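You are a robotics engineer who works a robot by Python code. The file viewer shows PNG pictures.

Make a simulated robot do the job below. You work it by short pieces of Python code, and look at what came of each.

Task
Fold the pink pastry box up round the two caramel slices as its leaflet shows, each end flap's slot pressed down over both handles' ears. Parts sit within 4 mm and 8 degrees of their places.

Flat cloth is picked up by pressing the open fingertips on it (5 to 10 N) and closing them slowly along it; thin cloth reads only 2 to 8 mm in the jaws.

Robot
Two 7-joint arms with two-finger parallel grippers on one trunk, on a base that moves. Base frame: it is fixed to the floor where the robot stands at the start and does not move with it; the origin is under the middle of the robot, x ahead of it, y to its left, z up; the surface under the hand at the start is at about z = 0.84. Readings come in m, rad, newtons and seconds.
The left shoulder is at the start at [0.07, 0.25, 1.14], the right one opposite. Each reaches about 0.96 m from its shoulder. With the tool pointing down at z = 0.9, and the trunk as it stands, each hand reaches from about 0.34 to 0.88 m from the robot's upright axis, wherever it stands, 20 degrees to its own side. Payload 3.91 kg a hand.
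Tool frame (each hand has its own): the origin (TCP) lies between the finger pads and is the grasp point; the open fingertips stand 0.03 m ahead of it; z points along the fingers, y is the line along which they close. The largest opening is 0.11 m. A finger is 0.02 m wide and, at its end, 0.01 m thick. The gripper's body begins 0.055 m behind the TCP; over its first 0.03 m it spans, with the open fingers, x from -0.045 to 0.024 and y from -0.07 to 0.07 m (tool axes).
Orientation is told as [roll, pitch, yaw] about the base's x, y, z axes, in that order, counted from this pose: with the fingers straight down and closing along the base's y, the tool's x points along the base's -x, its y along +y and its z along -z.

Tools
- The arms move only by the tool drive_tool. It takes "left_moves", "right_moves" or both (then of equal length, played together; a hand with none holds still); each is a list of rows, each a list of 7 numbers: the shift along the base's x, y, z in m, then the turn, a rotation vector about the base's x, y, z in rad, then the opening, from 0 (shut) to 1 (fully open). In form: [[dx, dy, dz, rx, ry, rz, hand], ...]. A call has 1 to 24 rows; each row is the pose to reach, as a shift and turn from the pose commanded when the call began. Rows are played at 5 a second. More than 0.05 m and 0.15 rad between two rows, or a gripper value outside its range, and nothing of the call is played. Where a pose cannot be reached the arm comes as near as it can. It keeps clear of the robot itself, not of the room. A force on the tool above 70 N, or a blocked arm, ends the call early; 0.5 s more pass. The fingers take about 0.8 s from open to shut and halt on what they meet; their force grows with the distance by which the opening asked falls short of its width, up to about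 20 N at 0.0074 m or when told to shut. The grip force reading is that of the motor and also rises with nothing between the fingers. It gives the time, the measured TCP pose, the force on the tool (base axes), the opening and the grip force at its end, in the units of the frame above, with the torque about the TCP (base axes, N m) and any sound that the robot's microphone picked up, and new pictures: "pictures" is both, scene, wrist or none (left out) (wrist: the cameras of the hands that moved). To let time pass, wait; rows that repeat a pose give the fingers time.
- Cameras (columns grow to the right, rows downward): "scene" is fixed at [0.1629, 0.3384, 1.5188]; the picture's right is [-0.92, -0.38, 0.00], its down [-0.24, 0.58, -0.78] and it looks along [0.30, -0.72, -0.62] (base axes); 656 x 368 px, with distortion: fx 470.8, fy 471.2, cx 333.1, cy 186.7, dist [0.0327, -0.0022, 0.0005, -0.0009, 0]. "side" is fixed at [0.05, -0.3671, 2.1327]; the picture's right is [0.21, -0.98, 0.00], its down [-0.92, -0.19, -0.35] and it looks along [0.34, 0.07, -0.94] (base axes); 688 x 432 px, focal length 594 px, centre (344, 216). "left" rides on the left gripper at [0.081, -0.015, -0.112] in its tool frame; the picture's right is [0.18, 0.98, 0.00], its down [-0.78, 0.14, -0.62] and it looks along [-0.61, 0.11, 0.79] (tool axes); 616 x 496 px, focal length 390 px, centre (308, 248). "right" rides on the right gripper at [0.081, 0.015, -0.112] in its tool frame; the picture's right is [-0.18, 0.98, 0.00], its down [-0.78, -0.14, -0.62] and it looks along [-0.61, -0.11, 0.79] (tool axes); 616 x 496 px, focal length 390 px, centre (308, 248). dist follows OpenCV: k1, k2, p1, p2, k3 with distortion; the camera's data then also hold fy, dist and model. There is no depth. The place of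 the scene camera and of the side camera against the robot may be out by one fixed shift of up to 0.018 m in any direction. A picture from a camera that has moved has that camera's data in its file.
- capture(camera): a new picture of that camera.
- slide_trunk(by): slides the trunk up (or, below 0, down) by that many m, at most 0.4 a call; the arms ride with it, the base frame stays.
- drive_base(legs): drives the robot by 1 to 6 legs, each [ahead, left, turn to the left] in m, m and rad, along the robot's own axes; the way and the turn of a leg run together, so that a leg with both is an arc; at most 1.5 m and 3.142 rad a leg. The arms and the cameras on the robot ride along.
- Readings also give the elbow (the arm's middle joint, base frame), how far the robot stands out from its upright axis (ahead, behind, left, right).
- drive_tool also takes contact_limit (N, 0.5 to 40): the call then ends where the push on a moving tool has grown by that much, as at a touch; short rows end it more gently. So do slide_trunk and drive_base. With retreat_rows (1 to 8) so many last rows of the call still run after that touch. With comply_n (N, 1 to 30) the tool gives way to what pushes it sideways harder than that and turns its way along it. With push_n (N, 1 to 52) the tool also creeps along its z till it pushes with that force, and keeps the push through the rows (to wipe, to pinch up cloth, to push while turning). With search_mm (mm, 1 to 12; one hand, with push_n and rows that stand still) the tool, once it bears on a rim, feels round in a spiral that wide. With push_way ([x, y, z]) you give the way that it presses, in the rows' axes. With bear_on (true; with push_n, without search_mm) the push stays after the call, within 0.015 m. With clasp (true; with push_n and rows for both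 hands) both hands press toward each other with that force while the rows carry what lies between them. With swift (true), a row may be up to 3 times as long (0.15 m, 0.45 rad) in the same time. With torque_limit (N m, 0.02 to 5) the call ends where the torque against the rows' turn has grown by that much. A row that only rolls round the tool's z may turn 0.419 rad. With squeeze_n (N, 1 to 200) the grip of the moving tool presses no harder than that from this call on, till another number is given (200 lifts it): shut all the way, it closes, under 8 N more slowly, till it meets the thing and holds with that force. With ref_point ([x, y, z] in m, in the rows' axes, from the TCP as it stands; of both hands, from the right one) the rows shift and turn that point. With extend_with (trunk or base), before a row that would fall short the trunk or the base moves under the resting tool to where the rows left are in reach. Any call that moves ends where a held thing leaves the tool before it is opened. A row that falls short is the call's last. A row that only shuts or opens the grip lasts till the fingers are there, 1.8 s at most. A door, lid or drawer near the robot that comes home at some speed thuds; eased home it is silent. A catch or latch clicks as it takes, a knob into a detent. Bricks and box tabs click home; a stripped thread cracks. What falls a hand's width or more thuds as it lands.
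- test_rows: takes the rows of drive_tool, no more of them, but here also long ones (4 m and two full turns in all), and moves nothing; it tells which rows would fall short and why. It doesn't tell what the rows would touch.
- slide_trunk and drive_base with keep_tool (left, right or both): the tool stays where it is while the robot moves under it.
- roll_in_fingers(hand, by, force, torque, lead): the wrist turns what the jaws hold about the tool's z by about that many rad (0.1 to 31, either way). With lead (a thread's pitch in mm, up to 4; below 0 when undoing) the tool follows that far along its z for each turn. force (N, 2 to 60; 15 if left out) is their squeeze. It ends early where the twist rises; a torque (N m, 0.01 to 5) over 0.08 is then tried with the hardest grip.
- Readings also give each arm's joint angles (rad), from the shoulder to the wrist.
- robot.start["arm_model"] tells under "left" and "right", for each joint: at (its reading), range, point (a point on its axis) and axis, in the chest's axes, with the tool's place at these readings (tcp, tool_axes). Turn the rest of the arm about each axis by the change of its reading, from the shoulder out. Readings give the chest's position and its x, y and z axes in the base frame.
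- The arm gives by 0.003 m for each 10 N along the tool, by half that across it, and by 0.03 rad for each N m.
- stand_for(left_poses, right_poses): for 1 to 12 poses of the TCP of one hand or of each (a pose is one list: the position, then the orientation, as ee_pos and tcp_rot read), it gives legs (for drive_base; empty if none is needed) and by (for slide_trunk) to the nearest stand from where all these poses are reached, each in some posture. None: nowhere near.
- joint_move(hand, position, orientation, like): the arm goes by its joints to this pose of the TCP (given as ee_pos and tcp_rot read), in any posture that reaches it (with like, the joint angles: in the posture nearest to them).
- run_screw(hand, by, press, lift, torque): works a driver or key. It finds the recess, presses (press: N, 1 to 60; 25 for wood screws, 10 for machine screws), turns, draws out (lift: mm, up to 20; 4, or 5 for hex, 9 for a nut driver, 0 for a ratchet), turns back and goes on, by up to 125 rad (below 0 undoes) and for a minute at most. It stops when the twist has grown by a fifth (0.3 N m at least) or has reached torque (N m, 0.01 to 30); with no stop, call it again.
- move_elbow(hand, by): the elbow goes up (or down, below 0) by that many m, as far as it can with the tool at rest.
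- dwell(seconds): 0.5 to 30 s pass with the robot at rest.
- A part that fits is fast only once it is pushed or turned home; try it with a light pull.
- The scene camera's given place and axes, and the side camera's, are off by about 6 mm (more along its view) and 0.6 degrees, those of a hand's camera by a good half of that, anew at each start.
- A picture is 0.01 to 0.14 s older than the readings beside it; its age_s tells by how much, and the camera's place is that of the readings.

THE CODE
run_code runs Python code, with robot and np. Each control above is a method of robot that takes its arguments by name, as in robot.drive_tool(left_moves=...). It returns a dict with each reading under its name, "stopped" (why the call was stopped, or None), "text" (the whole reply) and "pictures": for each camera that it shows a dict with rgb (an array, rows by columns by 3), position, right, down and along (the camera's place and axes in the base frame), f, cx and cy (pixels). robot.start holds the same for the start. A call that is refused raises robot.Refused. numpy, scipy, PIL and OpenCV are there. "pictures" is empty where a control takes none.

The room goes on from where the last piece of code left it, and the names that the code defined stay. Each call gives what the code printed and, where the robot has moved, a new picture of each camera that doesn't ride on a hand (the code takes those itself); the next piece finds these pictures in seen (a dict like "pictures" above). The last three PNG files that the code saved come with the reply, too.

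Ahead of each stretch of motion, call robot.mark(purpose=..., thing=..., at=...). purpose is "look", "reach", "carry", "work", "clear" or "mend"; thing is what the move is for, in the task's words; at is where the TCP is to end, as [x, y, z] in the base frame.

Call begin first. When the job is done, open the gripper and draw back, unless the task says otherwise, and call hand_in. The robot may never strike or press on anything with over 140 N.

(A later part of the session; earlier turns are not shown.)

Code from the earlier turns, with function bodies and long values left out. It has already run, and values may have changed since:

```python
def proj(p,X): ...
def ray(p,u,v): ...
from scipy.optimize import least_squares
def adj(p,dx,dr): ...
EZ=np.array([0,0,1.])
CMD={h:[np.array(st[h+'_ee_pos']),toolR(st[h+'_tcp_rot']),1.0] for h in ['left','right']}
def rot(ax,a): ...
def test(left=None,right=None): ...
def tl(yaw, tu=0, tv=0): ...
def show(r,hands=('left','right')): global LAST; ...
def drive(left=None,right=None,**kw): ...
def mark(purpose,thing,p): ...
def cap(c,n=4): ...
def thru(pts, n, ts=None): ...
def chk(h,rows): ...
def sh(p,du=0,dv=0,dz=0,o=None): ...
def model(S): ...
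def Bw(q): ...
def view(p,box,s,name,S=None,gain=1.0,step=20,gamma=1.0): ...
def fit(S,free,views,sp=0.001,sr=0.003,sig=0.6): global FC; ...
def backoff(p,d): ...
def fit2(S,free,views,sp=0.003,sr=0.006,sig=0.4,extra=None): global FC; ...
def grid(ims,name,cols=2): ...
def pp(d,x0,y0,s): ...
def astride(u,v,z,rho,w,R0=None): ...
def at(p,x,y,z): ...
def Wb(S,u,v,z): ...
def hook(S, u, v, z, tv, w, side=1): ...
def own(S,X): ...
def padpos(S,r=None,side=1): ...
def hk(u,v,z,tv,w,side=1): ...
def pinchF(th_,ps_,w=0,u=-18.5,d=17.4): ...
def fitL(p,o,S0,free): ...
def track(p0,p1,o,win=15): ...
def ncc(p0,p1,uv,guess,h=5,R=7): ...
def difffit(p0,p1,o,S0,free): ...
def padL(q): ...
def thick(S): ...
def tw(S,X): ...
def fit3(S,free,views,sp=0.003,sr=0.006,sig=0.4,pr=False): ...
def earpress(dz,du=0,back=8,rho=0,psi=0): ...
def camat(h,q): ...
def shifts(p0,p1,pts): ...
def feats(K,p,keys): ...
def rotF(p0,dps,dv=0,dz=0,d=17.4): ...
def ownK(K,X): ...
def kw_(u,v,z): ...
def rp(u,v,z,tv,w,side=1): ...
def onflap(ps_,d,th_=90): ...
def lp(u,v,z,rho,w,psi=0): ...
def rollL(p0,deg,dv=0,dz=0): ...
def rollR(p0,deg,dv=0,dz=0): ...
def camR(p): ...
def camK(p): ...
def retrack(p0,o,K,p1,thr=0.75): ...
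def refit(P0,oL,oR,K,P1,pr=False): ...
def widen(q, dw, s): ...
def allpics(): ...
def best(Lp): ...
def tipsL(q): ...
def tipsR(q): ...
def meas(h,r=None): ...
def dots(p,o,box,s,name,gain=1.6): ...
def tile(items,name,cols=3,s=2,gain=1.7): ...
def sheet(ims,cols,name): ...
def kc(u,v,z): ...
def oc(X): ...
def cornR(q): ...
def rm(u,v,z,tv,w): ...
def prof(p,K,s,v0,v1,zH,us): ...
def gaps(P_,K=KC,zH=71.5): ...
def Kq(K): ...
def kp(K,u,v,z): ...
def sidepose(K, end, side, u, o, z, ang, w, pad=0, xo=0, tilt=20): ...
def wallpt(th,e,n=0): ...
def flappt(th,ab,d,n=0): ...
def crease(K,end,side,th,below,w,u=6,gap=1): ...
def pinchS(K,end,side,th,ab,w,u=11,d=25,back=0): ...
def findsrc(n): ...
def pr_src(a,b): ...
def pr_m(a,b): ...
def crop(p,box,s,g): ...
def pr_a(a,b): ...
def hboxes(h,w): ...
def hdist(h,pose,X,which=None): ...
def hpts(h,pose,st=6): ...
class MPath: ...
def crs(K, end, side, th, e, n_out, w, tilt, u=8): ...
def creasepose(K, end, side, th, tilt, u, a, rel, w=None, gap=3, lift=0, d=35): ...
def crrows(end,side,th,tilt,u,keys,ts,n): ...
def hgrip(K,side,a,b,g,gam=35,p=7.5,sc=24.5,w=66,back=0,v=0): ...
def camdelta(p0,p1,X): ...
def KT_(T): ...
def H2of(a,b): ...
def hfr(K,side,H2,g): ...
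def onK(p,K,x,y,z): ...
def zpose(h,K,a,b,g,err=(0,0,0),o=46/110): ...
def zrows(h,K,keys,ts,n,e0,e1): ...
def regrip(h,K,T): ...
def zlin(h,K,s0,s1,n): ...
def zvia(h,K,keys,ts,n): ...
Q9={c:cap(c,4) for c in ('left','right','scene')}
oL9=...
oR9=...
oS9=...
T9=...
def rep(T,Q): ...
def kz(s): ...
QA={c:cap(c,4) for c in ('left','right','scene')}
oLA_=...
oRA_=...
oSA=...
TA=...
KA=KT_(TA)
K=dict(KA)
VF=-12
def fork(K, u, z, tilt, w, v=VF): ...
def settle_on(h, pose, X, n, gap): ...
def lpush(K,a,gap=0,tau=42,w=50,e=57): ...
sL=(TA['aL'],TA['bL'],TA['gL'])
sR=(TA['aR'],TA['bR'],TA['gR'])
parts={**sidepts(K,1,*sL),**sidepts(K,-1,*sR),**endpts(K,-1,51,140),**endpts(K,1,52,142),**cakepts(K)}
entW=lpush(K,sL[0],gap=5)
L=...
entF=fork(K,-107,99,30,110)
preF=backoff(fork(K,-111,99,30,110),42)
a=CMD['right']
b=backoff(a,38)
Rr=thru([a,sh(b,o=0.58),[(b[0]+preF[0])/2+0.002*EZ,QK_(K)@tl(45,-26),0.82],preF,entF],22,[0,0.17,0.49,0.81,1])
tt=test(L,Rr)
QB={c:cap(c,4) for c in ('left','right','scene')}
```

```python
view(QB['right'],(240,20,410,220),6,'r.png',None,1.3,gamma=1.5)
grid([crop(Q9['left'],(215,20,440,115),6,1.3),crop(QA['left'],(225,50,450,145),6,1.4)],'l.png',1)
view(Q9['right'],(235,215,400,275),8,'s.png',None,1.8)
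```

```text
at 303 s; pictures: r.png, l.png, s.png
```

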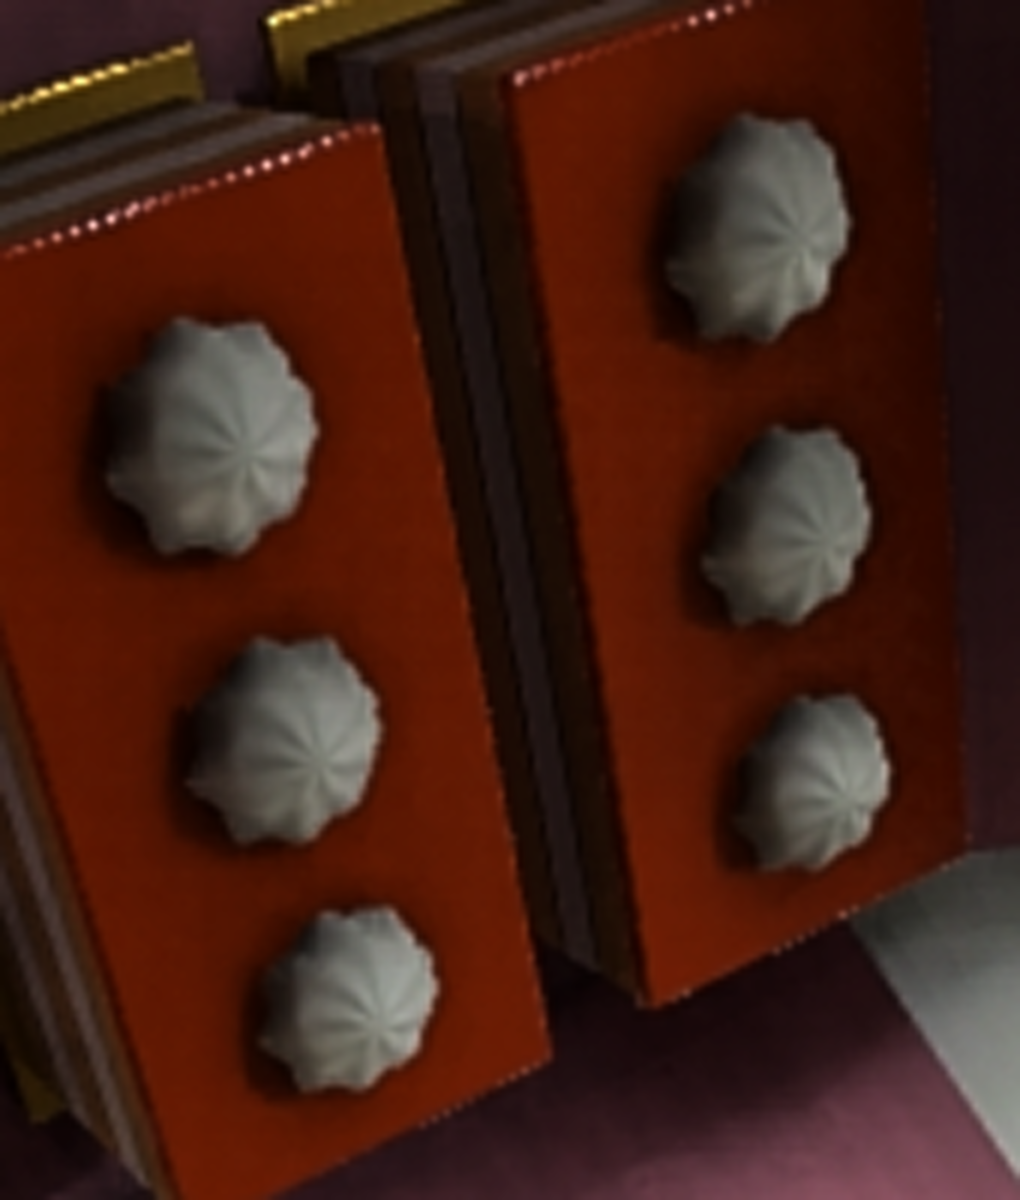

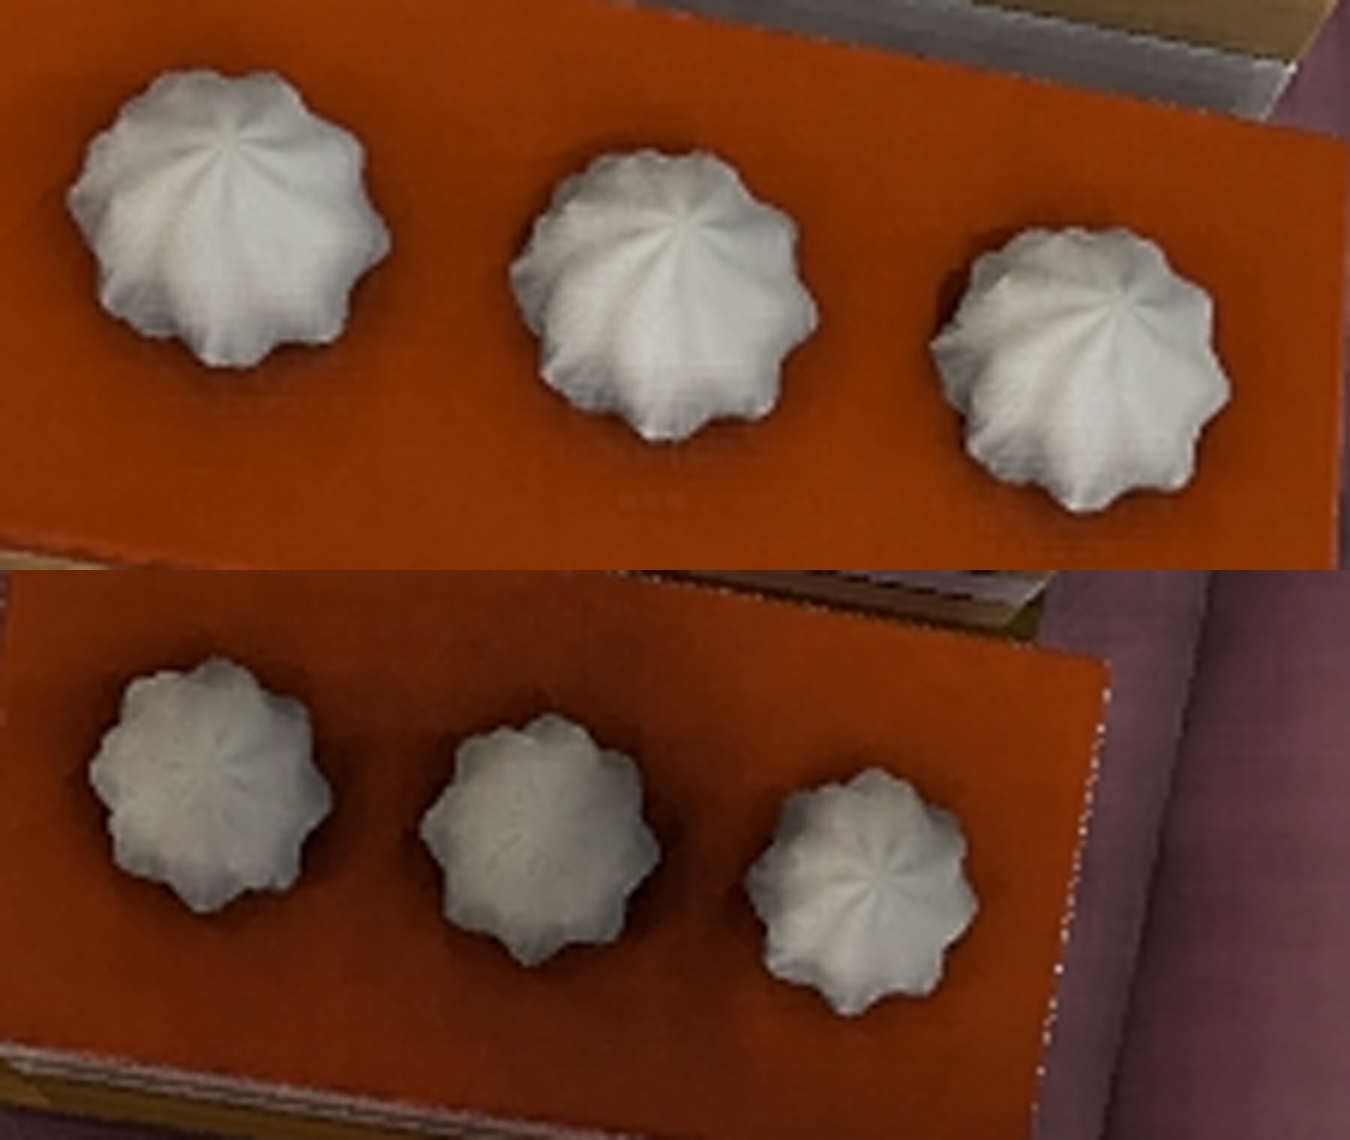

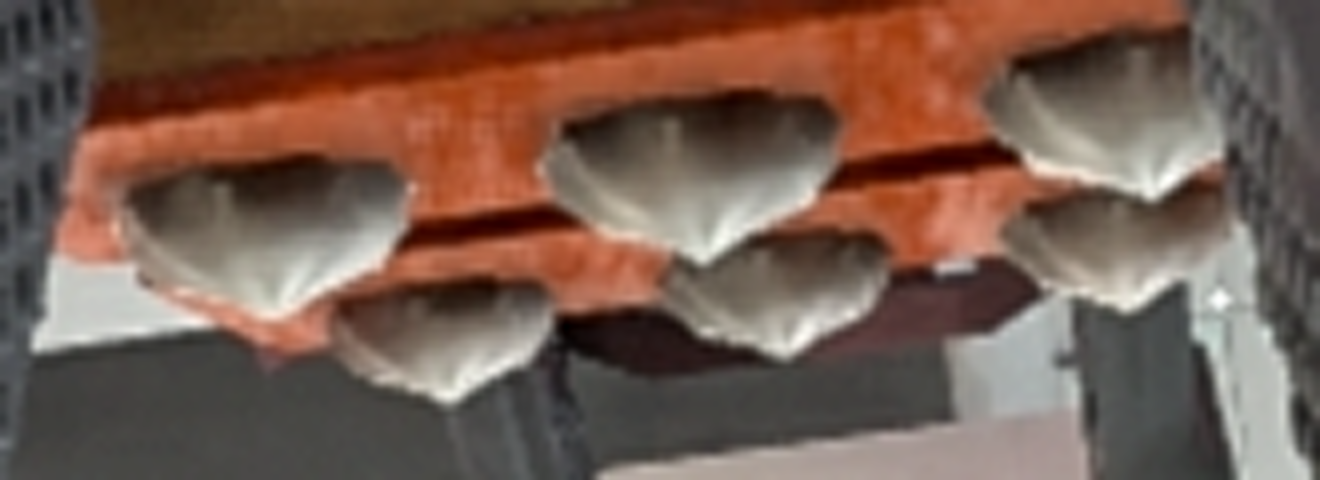

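```python
oRB_=pp({('w',-1,-1):(121,119),('ear',-1,-1):(276,210),('top',-1,-1):(341,456),('ch',-1,-1):(345,391),('hroot',-1,-1):(419,311),('w',-1,1):(366,577),('b',-1,1):(475,459),('ew',1,1):(844,470),('fb',1,1):(793,497),('top',1,-1):(1143,106),('ch',1,-1):(1114,75),('top',1,1):(1115,245),('ch',1,1):(1075,276),('hroot',1,-1):(983,89),('hroot',1,1):(965,281),('b',-1,-1):(326,44)},0,0,2)
_=fit(T9,['du','dv','dz','yaw','aL','bL','gL','aR','bR','gR','eN','fN','eF'],[(Q9['left'],oL9),(Q9['right'],oR9),(Q9['scene'],oS9)],sp=0.003,sr=0.006);C9=list(FC);K9b=KT_(_)
TB=fit(TA,['du','dv','dz','yaw','aL','bL','gL','aR','bR','gR','eN','fN','eF','fF'],[(QA['left'],oLA_),(QA['right'],oRA_),(QA['scene'],oSA),(QB['right'],oRB_)],sp=0.002,sr=0.006);CA=list(FC);KB=KT_(TB)
def rayK(p,Kx,uv):
    d=ray(p,*uv);return ownK(Kx,p['position']),Kq(Kx).T@d/np.linalg.norm(d)
def triK(obs):
    A=np.zeros((3,3));b=np.zeros(3);rs=[rayK(*o) for o in obs]
    for o,d in rs: Q=np.eye(3)-np.outer(d,d);A+=Q;b+=Q@o
    X=np.linalg.solve(A,b);return X.round(1),[round(float(np.linalg.norm(np.cross(X-o,d))),1) for o,d in rs]
P_=lambda X,Y,x0,y0,s:(x0+X/s-.5,y0+Y/s-.5)
for nm,b_,l9,la,r9 in (('L near',(797,247),(1121,299),(880,310),(1130,313)),('L mid',(823,549),(681,221),None,(783,359)),('L far',(842,803),(227,141),None,(450,405))):
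    ob=[(CA[3],KB,P_(*b_,240,20,6)),(C9[0],K9b,P_(*l9,215,20,6)),(C9[1],K9b,P_(*r9,235,215,8))]
    if la: ob.append((CA[0],KB,P_(*la,225,50,6)))
    print(nm,triK(ob))
for nm,b_,r9 in (('R near',(243,457),(1150,202)),('R mid',(317,765),(706,265)),('R far',(374,1020),(276,322))):
    print(nm,triK([(CA[3],KB,P_(*b_,240,20,6)),(C9[1],K9b,P_(*r9,235,215,8))]))
for dl in (15,17,18,19,20):
    a_,b_=ik2((0.9,67.3-dl));H1=np.array([66.3,0])+67.3*dirv(a_);print(dl,'lid underside at |u|=30: %.1f'%(H1[1]+(30-H1[0])*np.tan(np.radians(b_))-0.78),'ear tip radius %.1f'%np.hypot(11.7,97.6-dl))
```

```text
rms 0.72 {'du': '2.6+-1.1', 'dv': '-4.9+-0.9', 'dz': '-2.2+-1.3', 'yaw': '-2.9+-0.2', 'aL': '10.7+-0.7', 'bL': '166.2+-0.9', 'gL': '27.2+-0.5', 'aR': '13.1+-0.4', 'bR': '166.8+-0.3', 'gR': '26.0+-0.5', 'eN': '52.3+-0.3', 'fN': '139.5+-2.1', 'eF': '53.3+-0.4'} [ 0.4 -0.4 -0.3 -0.6 -0.1 -0.4  0.2  0.8 -0.1 -0.1 -0.7 -0.3]
rms 0.72 {'du': '3.0+-0.7', 'dv': '-5.0+-0.6', 'dz': '-1.0+-0.8', 'yaw': '-2.9+-0.1', 'aL': '36.8+-0.2', 'bL': '125.9+-0.2', 'gL': '46.5+-0.4', 'aR': '34.6+-0.2', 'bR': '124.8+-0.2', 'gR': '45.7+-0.3', 'eN': '51.1+-0.2', 'fN': '140.0+-0.3', 'eF': '52.4+-0.2', 'fF': '141.9+-0.4'} [ 0.4 -0.7 -0.   0.2  0.6 -0.5 -0.3  0.1  0.2  0.2 -0.8  0.7 -0.1 -0.3  0.   0.4 -0.  -0.1]
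L near (array([ 31.3, -30. ,  56.5]), [0.8, 0.1, 0.6, 0.6])
L mid (array([31.4,  0.1, 56.5]), [0.6, 0.4, 0.6])
L far (array([31.8, 29.7, 56.4]), [0.9, 0.5, 0.9])
R near (array([-31.5, -29.2,  56.9]), [0.5, 0.5])
R mid (array([-31.1,   0.5,  57. ]), [0.5, 0.5])
R far (array([-30.9,  29.8,  56.7]), [0.9, 0.9])
15 lid underside at |u|=30: 58.4 ear tip radius 83.4
17 lid underside at |u|=30: 57.3 ear tip radius 81.4
18 lid underside at |u|=30: 56.8 ear tip radius 80.5
19 lid underside at |u|=30: 56.3 ear tip radius 79.5
20 lid underside at |u|=30: 55.8 ear tip radius 78.5
at 303 s; pictures: none, as the robot has not moved
```

```python
K=dict(KB)
def forkat(a,t,w):
    b=a+91;g=min(a+11,90);H2=H2of(a,b);q=fork(K,-(H2[0]+1),H2[1]+7.5,t,w)
    X=sidepts(K,-1,a,b,g)['handleR'];n=-Kq(K)[:,0]
    p=[q[0]+n*0.025,q[1],q[2]]
    for i in range(60):
        d=hdist('right',p,X)[0]-0.75
        if abs(d)<0.03: break
        p[0]=p[0]-n*d/1000
    return p
ER=np.array([0.8,-0.5,-0.5])
kR=[(36,30,110),(40,30,110),(45,30,110),(50,30,110),(55,29,110),(60,26,110),(64,22,110),(68,17.5,107),(71,13,100),(73.5,8.5,91),(75,4.5,80),(76,1.5,68),(77,0,55),(78,0,43)]
Rr=[forkat(*k) for k in kR]
Rr+=[fork(K,-w/2,z,0,w) for w,z in ((33,86),(25,83.5),(18,81),(12,78),(8,75.5),(5.2,73),(5.2,72),(5.2,72))]
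Rr=[sh(q,*(-ER)) for q in Rr]
aLs=[37,41,47,53,59,65,70,74,77,78,78,78,78,78,78]
L=[lpush(K,a_) for a_ in aLs];L+=[sh(backoff(L[-1],d*0.4),d,0,0) for d in (1,5,11,17,21,23,24)]
for i,(l_,q) in enumerate(zip(L,Rr)):
    aL_=aLs[min(i,14)];w=q[2]*0.11
    print(i,oc(q[0]+q[1]@np.array([0,-w/2,0.03])),oc(q[0]+q[1]@np.array([0,w/2,0.03])),clr('right',q,sidepts(K,1,aL_,aL_+91,aL_+11))[0],oc(l_[0]+l_[1][:,2]*0.03),hh(l_,q))
print(chk('left',L),chk('right',Rr),test(L,Rr))
```

```text
0 [-98.6 -12.  100.7] [ -3.3 -12.4 155.7] (100.3, 'handleL') [119.2  -1.5  26.5] 140.7
1 [-88.9 -12.1 101.5] [  6.4 -12.5 156.5] (87.3, 'handleL') [116.4  -1.5  30.2] 128.9
2 [-76.6 -12.1 101.9] [ 18.7 -12.5 156.9] (66.4, 'handleL') [112.2  -1.4  34.7] 114.0
3 [-64.9 -12.2 101.6] [ 30.4 -12.6 156.6] (45.1, 'handleL') [107.6  -1.4  38.6] 99.2
4 [-55.9 -12.2 100.6] [ 40.3 -12.6 153.9] (29.2, 'handleL') [102.7  -1.4  42. ] 85.6
5 [-47.3 -12.2  98.9] [ 51.6 -12.6 147.1] (19.3, 'handleL') [97.5 -1.4 44.9] 72.6
6 [-40.5 -12.3  97.1] [ 61.5 -12.7 138.3] (30.0, 'handleL') [92.9 -1.4 46.8] 61.6
7 [-33.9 -12.3  94.8] [ 68.2 -12.7 126.9] (41.9, 'handleL') [89.2 -1.3 48.1] 51.7
8 [-29.  -12.3  92.8] [ 68.5 -12.7 115.3] (45.1, 'lidL') [86.3 -1.3 48.9] 42.7
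9 [-25.  -12.3  90.9] [ 65.  -12.7 104.4] (34.1, 'lidL') [85.3 -1.3 49.1] 35.6
10 [-22.7 -12.3  89.8] [ 57.  -12.7  96.1] (24.4, 'lidL') [85.3 -1.3 49.1] 31.7
11 [-22.1 -12.3  89. ] [ 45.9 -12.6  90.7] (17.0, 'lidL') [85.3 -1.3 49.1] 31.3
12 [-20.9 -12.3  88.1] [ 34.1 -12.6  88.1] (12.2, 'lidL') [85.3 -1.3 49.1] 33.3
13 [-18.8 -12.4  87.3] [ 24.2 -12.5  87.3] (7.6, 'handleL') [85.3 -1.3 49.1] 37.3
14 [-17.6 -12.4  87.5] [ 15.4 -12.5  87.5] (-1.2, 'handleL') [85.3 -1.3 49.1] 41.1
15 [-13.6 -12.4  85. ] [ 11.4 -12.5  85. ] (-5.2, 'handleL') [86.6 -1.4 49.4] 42.4
16 [-10.1 -12.4  82.5] [  7.9 -12.5  82.5] (-8.0, 'handleL') [91.8 -1.6 50.5] 47.6
17 [ -7.1 -12.4  79.5] [  4.9 -12.5  79.5] (-5.0, 'handleL') [99.6 -1.9 52.1] 55.3
18 [ -5.1 -12.4  77. ] [  2.9 -12.4  77. ] (-3.2, 'handleL') [107.3  -2.3  53.7] 63.1
19 [ -3.7 -12.4  74.5] [  1.5 -12.4  74.5] (-1.8, 'handleL') [112.5  -2.5  54.8] 68.3
20 [ -3.7 -12.4  73.5] [  1.5 -12.4  73.5] (-1.8, 'handleL') [115.1  -2.6  55.3] 70.9
21 [ -3.7 -12.4  73.5] [  1.5 -12.4  73.5] (-1.8, 'handleL') [116.4  -2.7  55.6] 72.2
[0.008 0.   ] [0.012 0.079] every row is in reach
at 303 s; pictures: scene, side
```

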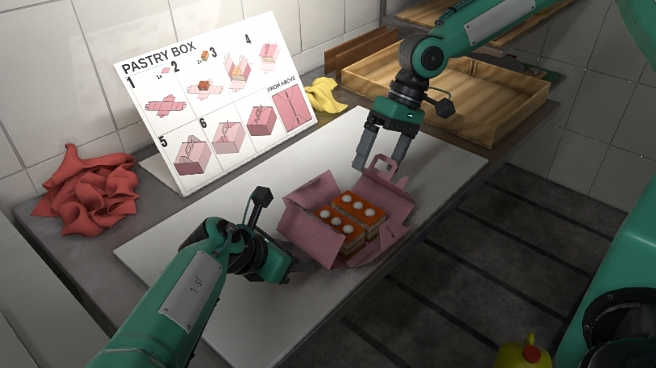

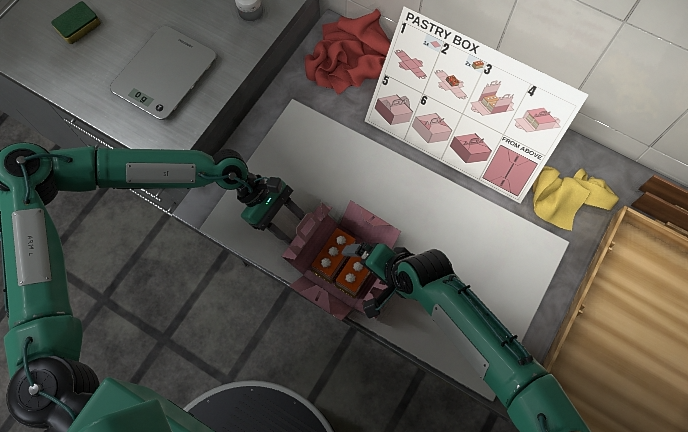

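```python
mark('work','walls, lids and handles of the box',Rr[-1][0])
r=drive(left=L,right=Rr)
QC_={c:cap(c,4) for c in ('left','right','scene')}
a_,b_=ik2((2,67));TC=dict(TB,aL=a_,bL=b_,gL=91.5,aR=a_,bR=b_,gR=91.5)
view(QC_['left'],(0,0,616,350),2,'l.png',TC,1.8);view(QC_['right'],(0,0,616,350),2,'r.png',TC,1.8);view(QC_['scene'],(260,120,460,300),6,'s.png',TC,1.6)
```

```text
t 308.1 stopped: None
left B [141.8   1.1  74.9] z [-0.753 -0.031 -0.658] y [ 0.044 -0.999 -0.002] F [-0.32 -0.63  1.4 ] T [-0.003 -0.041  0.   ] w 0.0503 g 0.1 q [ 1.64  0.9  -1.89  1.8  -0.8   0.75 -1.15]
right B [  4.4 -17.4 101.2] z [-0.003  0.009 -1.   ] y [ 0.999  0.05  -0.003] F [ 0.12 -0.57  0.3 ] T [ 0.031 -0.032  0.   ] w 0.0058 g 1.0 q [ 2.12  0.13 -2.25  1.7   2.13 -0.99  1.25]
  > left joints allow a turn about the tool's z of: [2.094, -4.712]
  > right joints allow a turn about the tool's z of: [2.094, -4.363]
   left err [-0.   0.4  1.2] [-0.001 -0.015  0.006]
   right err [ 1.6 -0.9 -0.3] [-0.009 -0.003 -0.   ]
at 308 s; pictures: scene, side, l.png, r.png, s.png
```

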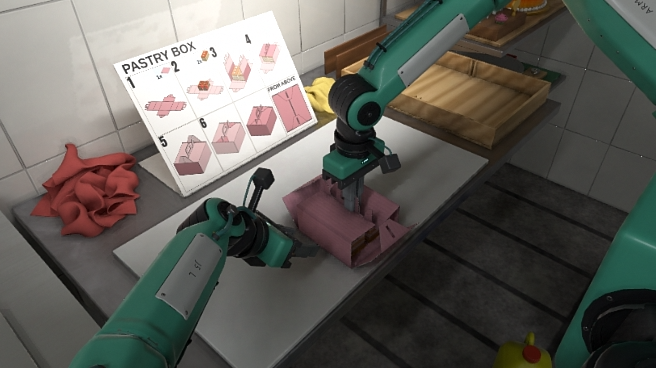

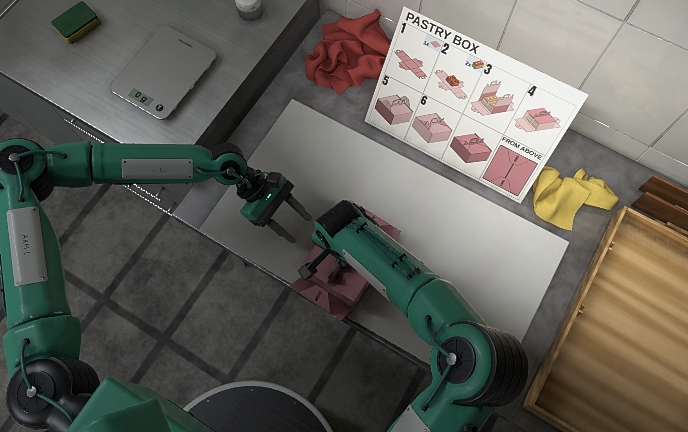

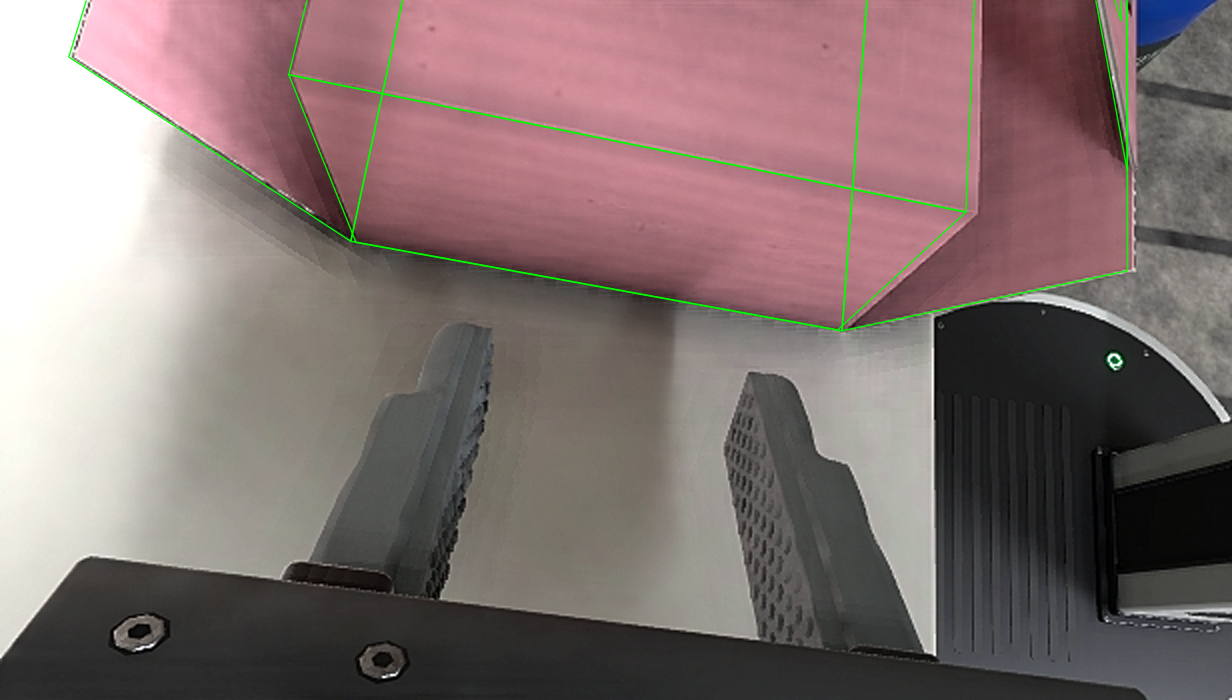

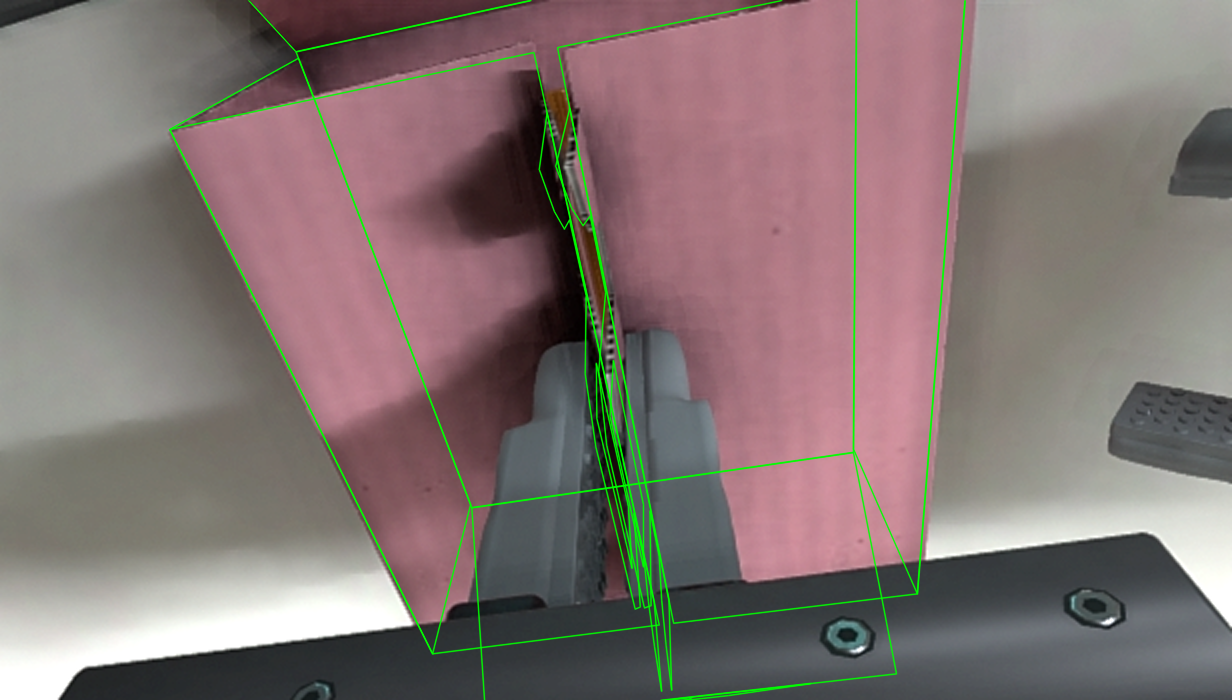

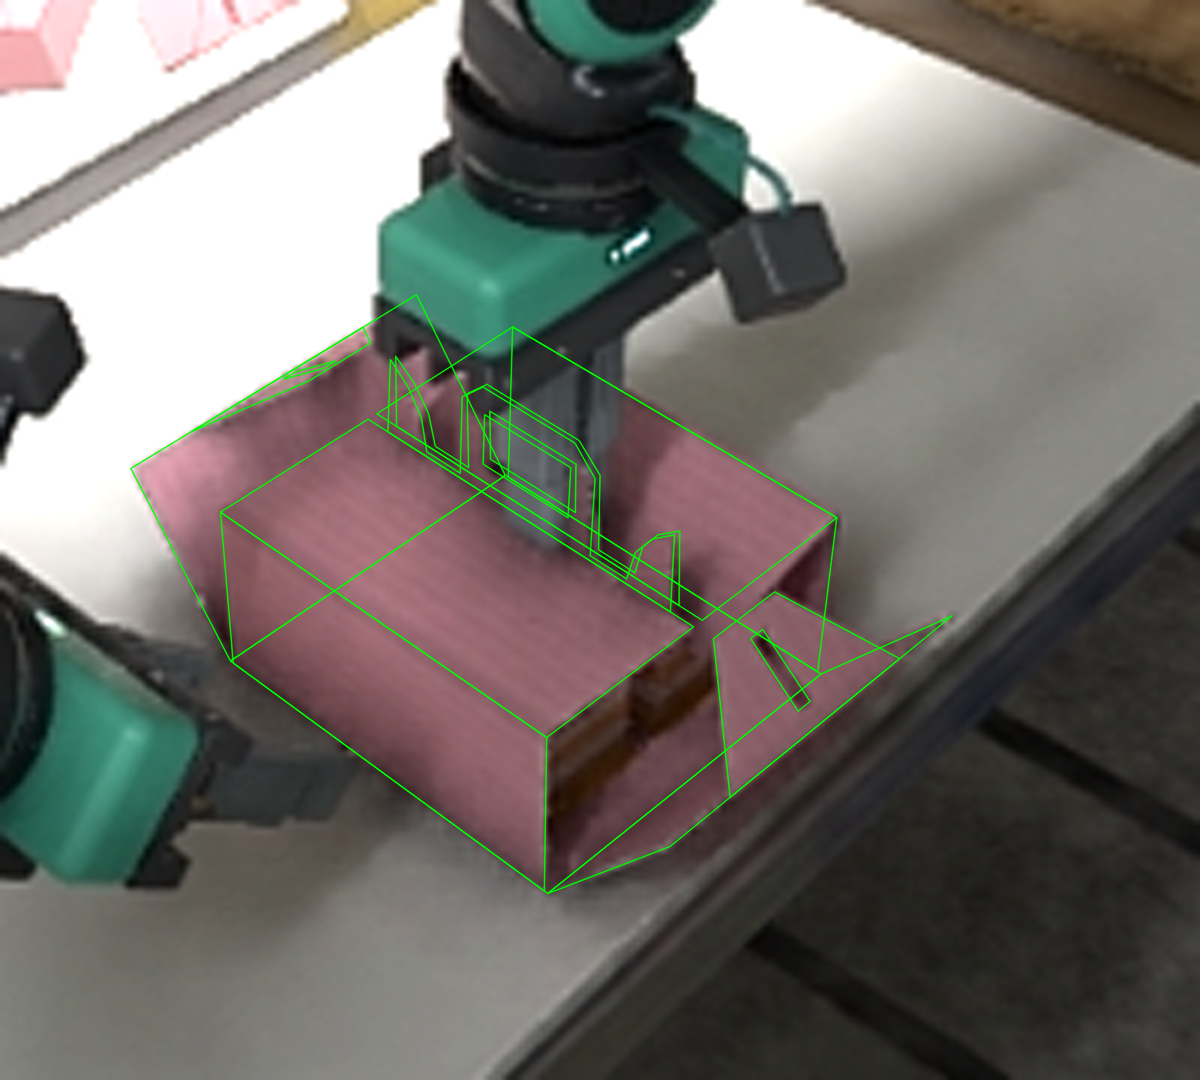

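```python
view(QC_['right'],(220,0,380,260),5,'r.png',None,2.0);view(QC_['scene'],(320,170,410,250),12,'s.png',None,1.9)
QC_['side']=cap('side',6);view(QC_['side'],(280,225,390,330),9,'l.png',None,2.0)
```

```text
at 308 s; pictures: r.png, s.png, l.png
```

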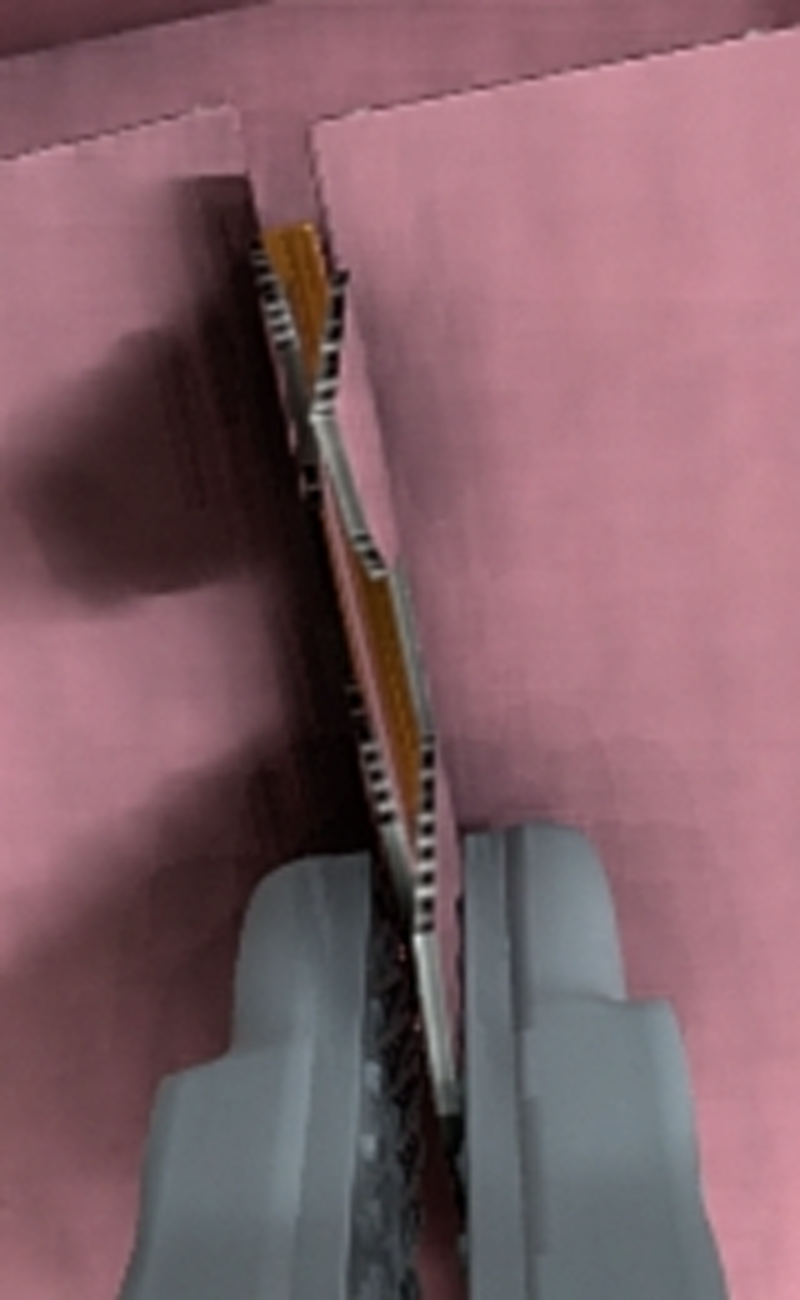

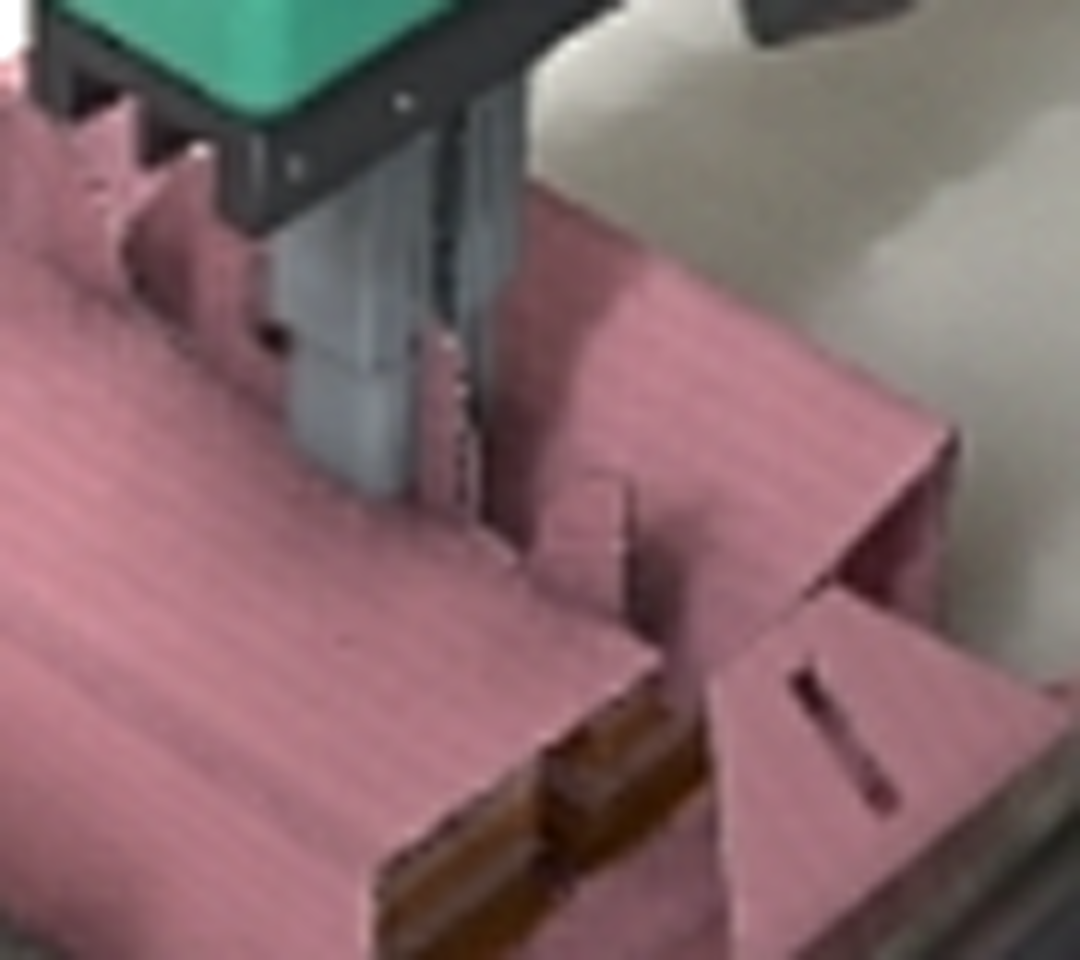

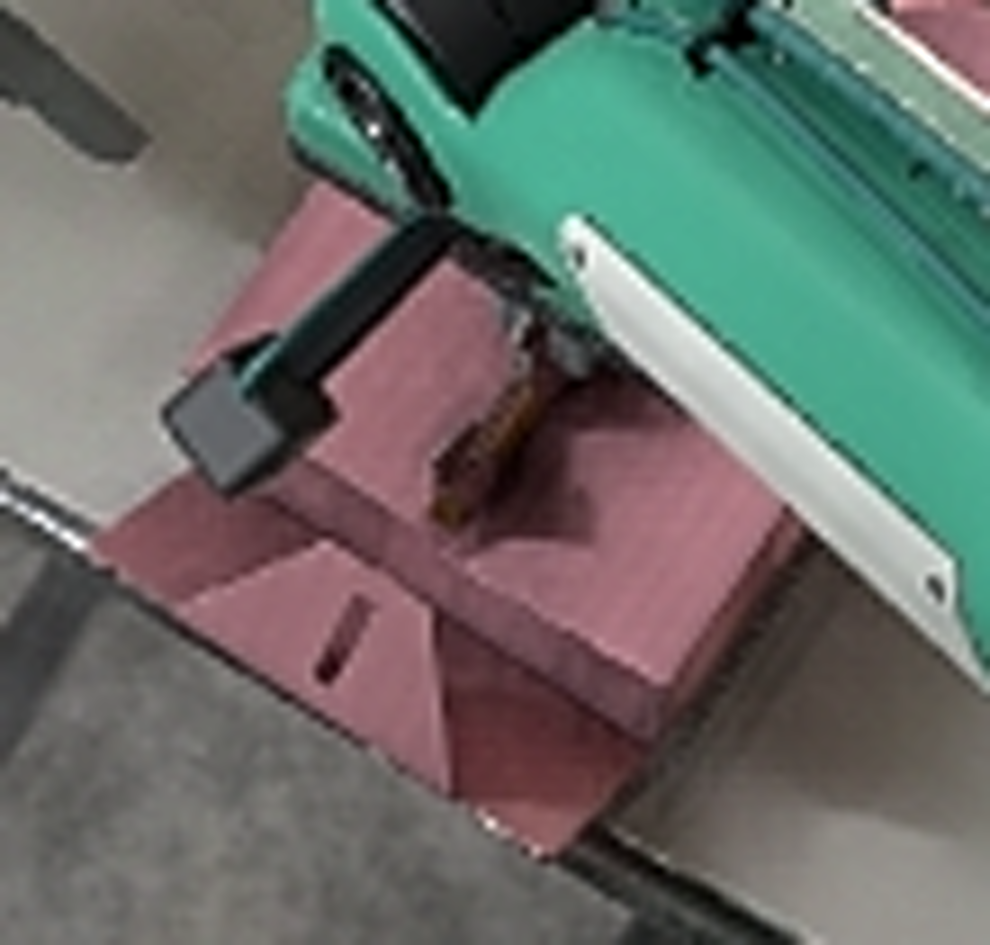

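```python
def fitH(T,free,views,sp=0.0015,sr=0.004,sig=0.5,quiet=False):
    # like fit, with the handles' roots (uL,zL,uR,zR) as unknowns
    hv=[i for i,(p,o) in enumerate(views) if abs(p['f']-390)<1];nf=len(free)
    def mk(x):
        U=dict(T);U.update(zip(free,map(float,x[:nf])))
        for n in 'LR': U['a'+n],U['b'+n]=ik2((U['u'+n],U['z'+n]))
        return U
    def cam(x,i):
        if i not in hv: return views[i][0]
        n=x[nf+6*hv.index(i):nf+6*hv.index(i)+6];return adj(views[i][0],n[:3]*sp,n[3:]*sr)
    def f(x):
        pts=model(mk(x))[0];r=[]
        for i,(p,o) in enumerate(views):
            q=cam(x,i)
            for k,uv in o.items(): r+=list((proj(q,Bw(pts[k]))-uv)/sig)
        return np.array(r+list((x[:nf]-np.array([T[k] for k in free]))*0.05)+list(x[nf:]))
    s=least_squares(f,np.r_[[T[k] for k in free],np.zeros(6*len(hv))],loss='soft_l1',f_scale=2);U=mk(s.x)
    sd=np.sqrt(np.diag(np.linalg.inv(s.jac.T@s.jac)))
    if not quiet: print('rms %.2f'%(sig*np.sqrt(np.mean(s.fun[:-len(s.x)]**2))),{k:'%.1f+-%.1f'%(U[k],e) for k,e in zip(free,sd)},s.x[nf:].round(1))
    global FC
    FC=[cam(s.x,i) for i in range(len(views))]
    return U
oR=pp({('lid',-1,-1):(235,105),('lid',1,-1):(313,123),('ear',-1,-1):(285,338),('ear',1,-1):(321,412),('ch',-1,-1):(385,822),('ch',1,-1):(425,932),('top',1,-1):(444,1112),('ein',1,-1):(392,570),('hroot',1,-1):(430,738),('eroot',1,-1):(341,272)},220,0,5)
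oR.update(pp({('w',-1,-1):(170,130),('b',-1,-1):(298,55),('w',-1,1):(433,653),('w',1,1):(918,594)},0,0,2))
oL=pp({('w',1,1):(291,77),('w',1,-1):(977,213),('b',1,1):(353,241),('b',1,-1):(843,331),('ew',1,1):(71,56),('ew',1,-1):(1135,270)},0,0,2)
oS=pp({('lid',1,-1):(662,656),('w',-1,-1):(953,425),('ear',1,-1):(628,478),('w',1,-1):(375,875),('ft',-1,-1):(828,578),('ft',1,-1):(706,678)},320,170,12)
TC.update(uL=2,zL=67,uR=2,zR=56)
TC=fitH(TC,['du','dv','yaw','uL','zL','gL','uR','zR','gR','eN','eF'],[(QC_['left'],oL),(QC_['right'],oR),(QC_['scene'],oS)])
view(FC[1],(220,0,380,260),5,'r.png',TC,2.0)
Kc=KT_(TC);m=meas('right');print(ownK(Kc,m[0]+m[1][:,2]*0.03).round(1),camdelta(QC_['right'],FC[1],m[0]+m[1][:,2]*0.03).round(1))
```

```text
rms 0.97 {'du': '3.2+-0.6', 'dv': '-5.2+-0.5', 'yaw': '-2.8+-0.2', 'uL': '2.6+-0.2', 'zL': '67.7+-0.5', 'gL': '90.4+-0.3', 'uR': '4.3+-0.3', 'zR': '50.9+-0.6', 'gR': '96.7+-0.5', 'eN': '51.4+-0.5', 'eF': '52.8+-0.5'} [ 0.6 -0.5 -0.8  0.2  0.2 -0.3 -0.3 -0.6  0.5  1.3  0.5  1.1]
[  0.5 -12.   72.2] [-0.2 -0.6  0.4]
at 308 s; pictures: r.png
```

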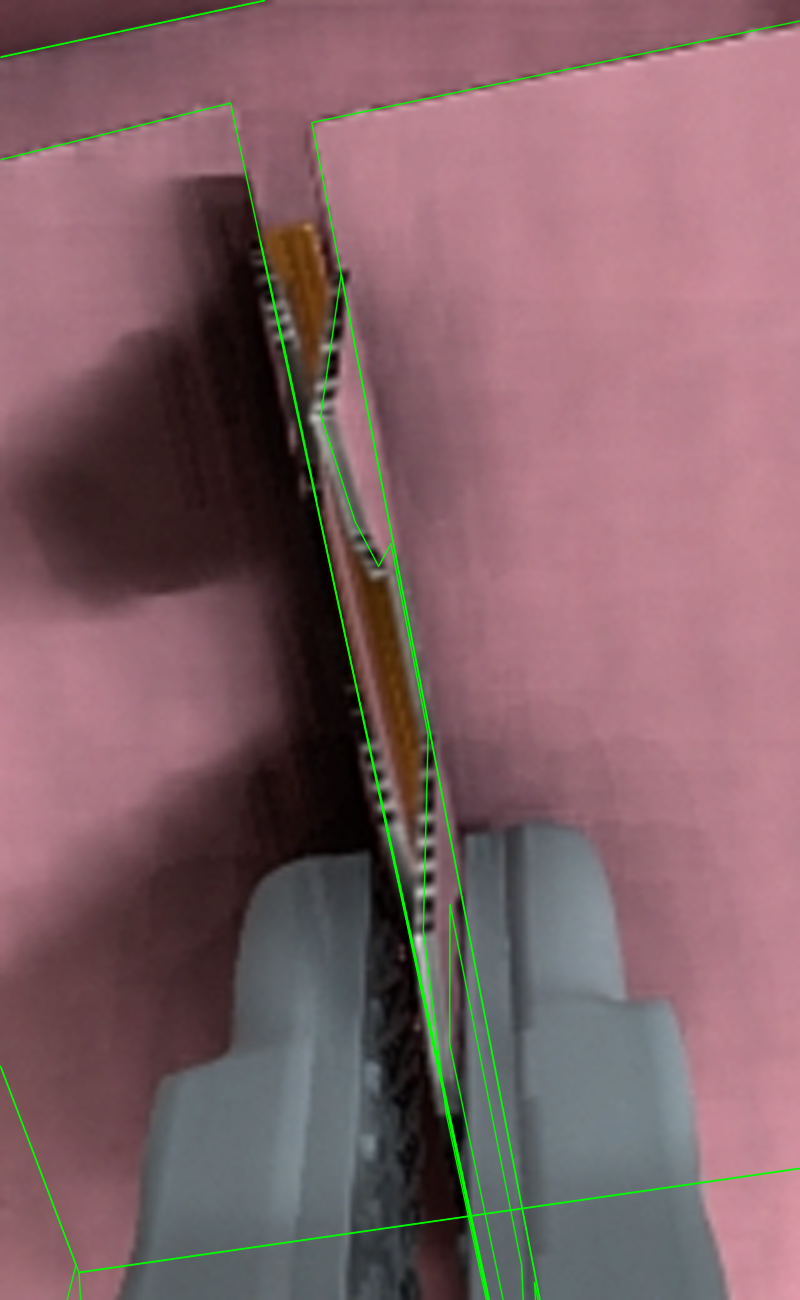

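```python
K=dict(du=3.1,dv=-5.1,dz=-0.25,yaw=-2.85)
def lside(K,u,v,z,tau=24,psi=0,rho=0,w=1,ref=(-10,0)):
    # left hand from the left; ref=(tool x, tool y) mm of the fingertip point that is put at (u,v,z)
    R0=QK_(K)@rot(EZ,np.radians(psi))@tl(90,90-tau);a=np.radians(rho);x,y,zz=R0.T
    R=np.c_[x*np.cos(a)+y*np.sin(a),y*np.cos(a)-x*np.sin(a),zz]
    return [kp(K,u,v,z)-R@np.array([ref[0]/1000,ref[1]/1000,0.030]),R,w/110]
def lidz(u,zr):
    a_,b_=ik2((2,zr));H1=np.array([66.3,0])+67.3*dirv(a_);return H1[1]+(u-H1[0])*np.tan(np.radians(b_))+0.78
print(lidz(16,67.7),lidz(16,54),lidz(16,50.9))
p1=lside(K,16,-43,lidz(16,54.5))
L=thru([CMD['left'],lside(K,104,-16,74,36,w=34),lside(K,60,-36,84,27,w=10),lside(K,20,-43,78,24,w=2),lside(K,16,-43,69,24,w=2),sh(p1,o=2/110)],17,[0,0.22,0.46,0.66,0.8,1])
parts={**sidepts(K,1,TC['aL'],TC['bL'],90.4),**sidepts(K,-1,TC['aR'],TC['bR'],96.7),**endpts(K,-1,51.2,140),**endpts(K,1,52,142)}
for q in L: print(oc(q[0]+q[1]@np.array([-0.01,0,0.03])),clr('left',q,parts)[:2],hh(q,CMD['right']))
print(chk('left',L),test(L))
```

```text
68.39265138749978 57.69227476666997 55.310417410280564
[119.6  -6.3  57.3] [(39.2, 'lidL'), (39.2, 'wallL')] 73.4
[114.6 -10.2  65.5] [(36.7, 'lidL'), (36.7, 'wallL')] 73.1
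[108.6 -14.3  71.8] [(34.8, 'lidL'), (34.8, 'wallL')] 71.8
[101.8 -18.8  75.8] [(32.3, 'lidL'), (32.3, 'wallL')] 66.4
[ 92.6 -23.9  79. ] [(26.8, 'lidL'), (26.8, 'wallL')] 59.5
[ 81.4 -29.2  81.8] [(19.3, 'lidL'), (19.3, 'wallL')] 52.2
[ 69.3 -34.1  83.9] [(15.8, 'lidL'), (15.8, 'wallL')] 41.8
[ 57.6 -37.9  85. ] [(16.7, 'lidL'), (19.4, 'wallL')] 30.8
[ 44.  -40.9  84.1] [(15.7, 'lidL'), (24.6, 'wallL')] 17.9
[ 30.  -43.1  82. ] [(13.6, 'lidL'), (19.4, 'handleL')] 8.4
[ 20.6 -44.1  79.5] [(10.6, 'handleL'), (11.0, 'lidL')] 9.9
[ 17.7 -44.2  76.3] [(7.5, 'handleL'), (7.8, 'lidL')] 10.2
[ 16.  -44.2  72.2] [(3.7, 'lidL'), (5.7, 'handleL')] 9.3
[ 15.7 -44.2  68.6] [(0.4, 'lidL'), (5.4, 'handleL')] 9.1
[ 15.7 -44.2  65.2] [(-2.2, 'lidL'), (5.4, 'handleL')] 9.1
[ 15.7 -44.2  62. ] [(-4.4, 'lidL'), (5.3, 'handleL')] 10.2
[ 15.7 -44.2  59. ] [(-4.9, 'lidL'), (5.3, 'handleL')] 10.2
[0.014 0.038] every row is in reach
at 308 s; pictures: scene, side
```

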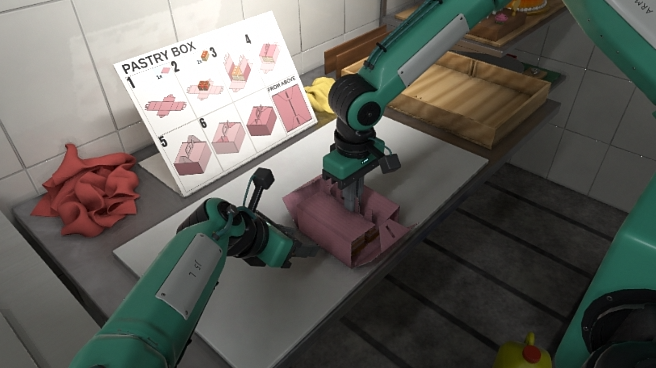

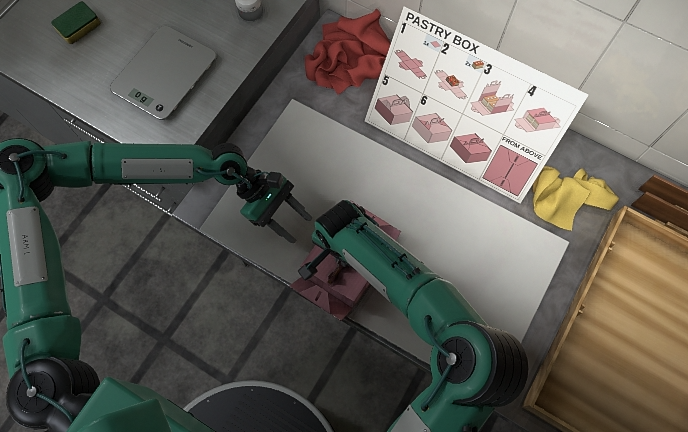

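```python
mark('work','left lid of the box',L[-1][0])
r=drive(left=L+[L[-1]]*2);show(r,['right'])
QD={c:cap(c,4) for c in ('left','right','scene')}
view(QD['left'],(60,0,500,300),3,'l.png',None,1.9);view(QD['right'],(220,0,380,260),5,'r.png',None,2.0)
```

```text
t 311.9 stopped: None
left B [ 44.8 -47.   78.5] z [-0.919 -0.044 -0.391] y [ 0.048 -0.999  0.001] F [-0.91  0.73  2.2 ] T [-0.004 -0.073  0.03 ] w 0.0 g 9.7 q [ 1.42  0.83 -1.73  1.92 -0.63  0.5  -1.29]
  > left_mean force: [-0.15, -0.73, 2.24]
  > right_mean force: [-0.68, 0.41, 0.14]
  > left joints allow a turn about the tool's z of: [2.094, -5.411]
   left err [ 0.3 -0.9  0.1] [ 0.002 -0.017  0.002]
t 311.9 stopped: None
right B [  4.8 -17.1 100.7] z [-0.001  0.009 -1.   ] y [ 0.999  0.051 -0.001] F [ 1.2   0.44 -0.1 ] T [ 0.006  0.019 -0.01 ] w 0.0059 g 1.3 q [ 2.13  0.13 -2.25  1.7   2.13 -0.99  1.25]
  > left_mean force: [-0.15, -0.73, 2.24]
  > right_mean force: [-0.68, 0.41, 0.14]
  > left joints allow a turn about the tool's z of: [2.094, -5.411]
at 312 s; pictures: scene, side, l.png, r.png
```

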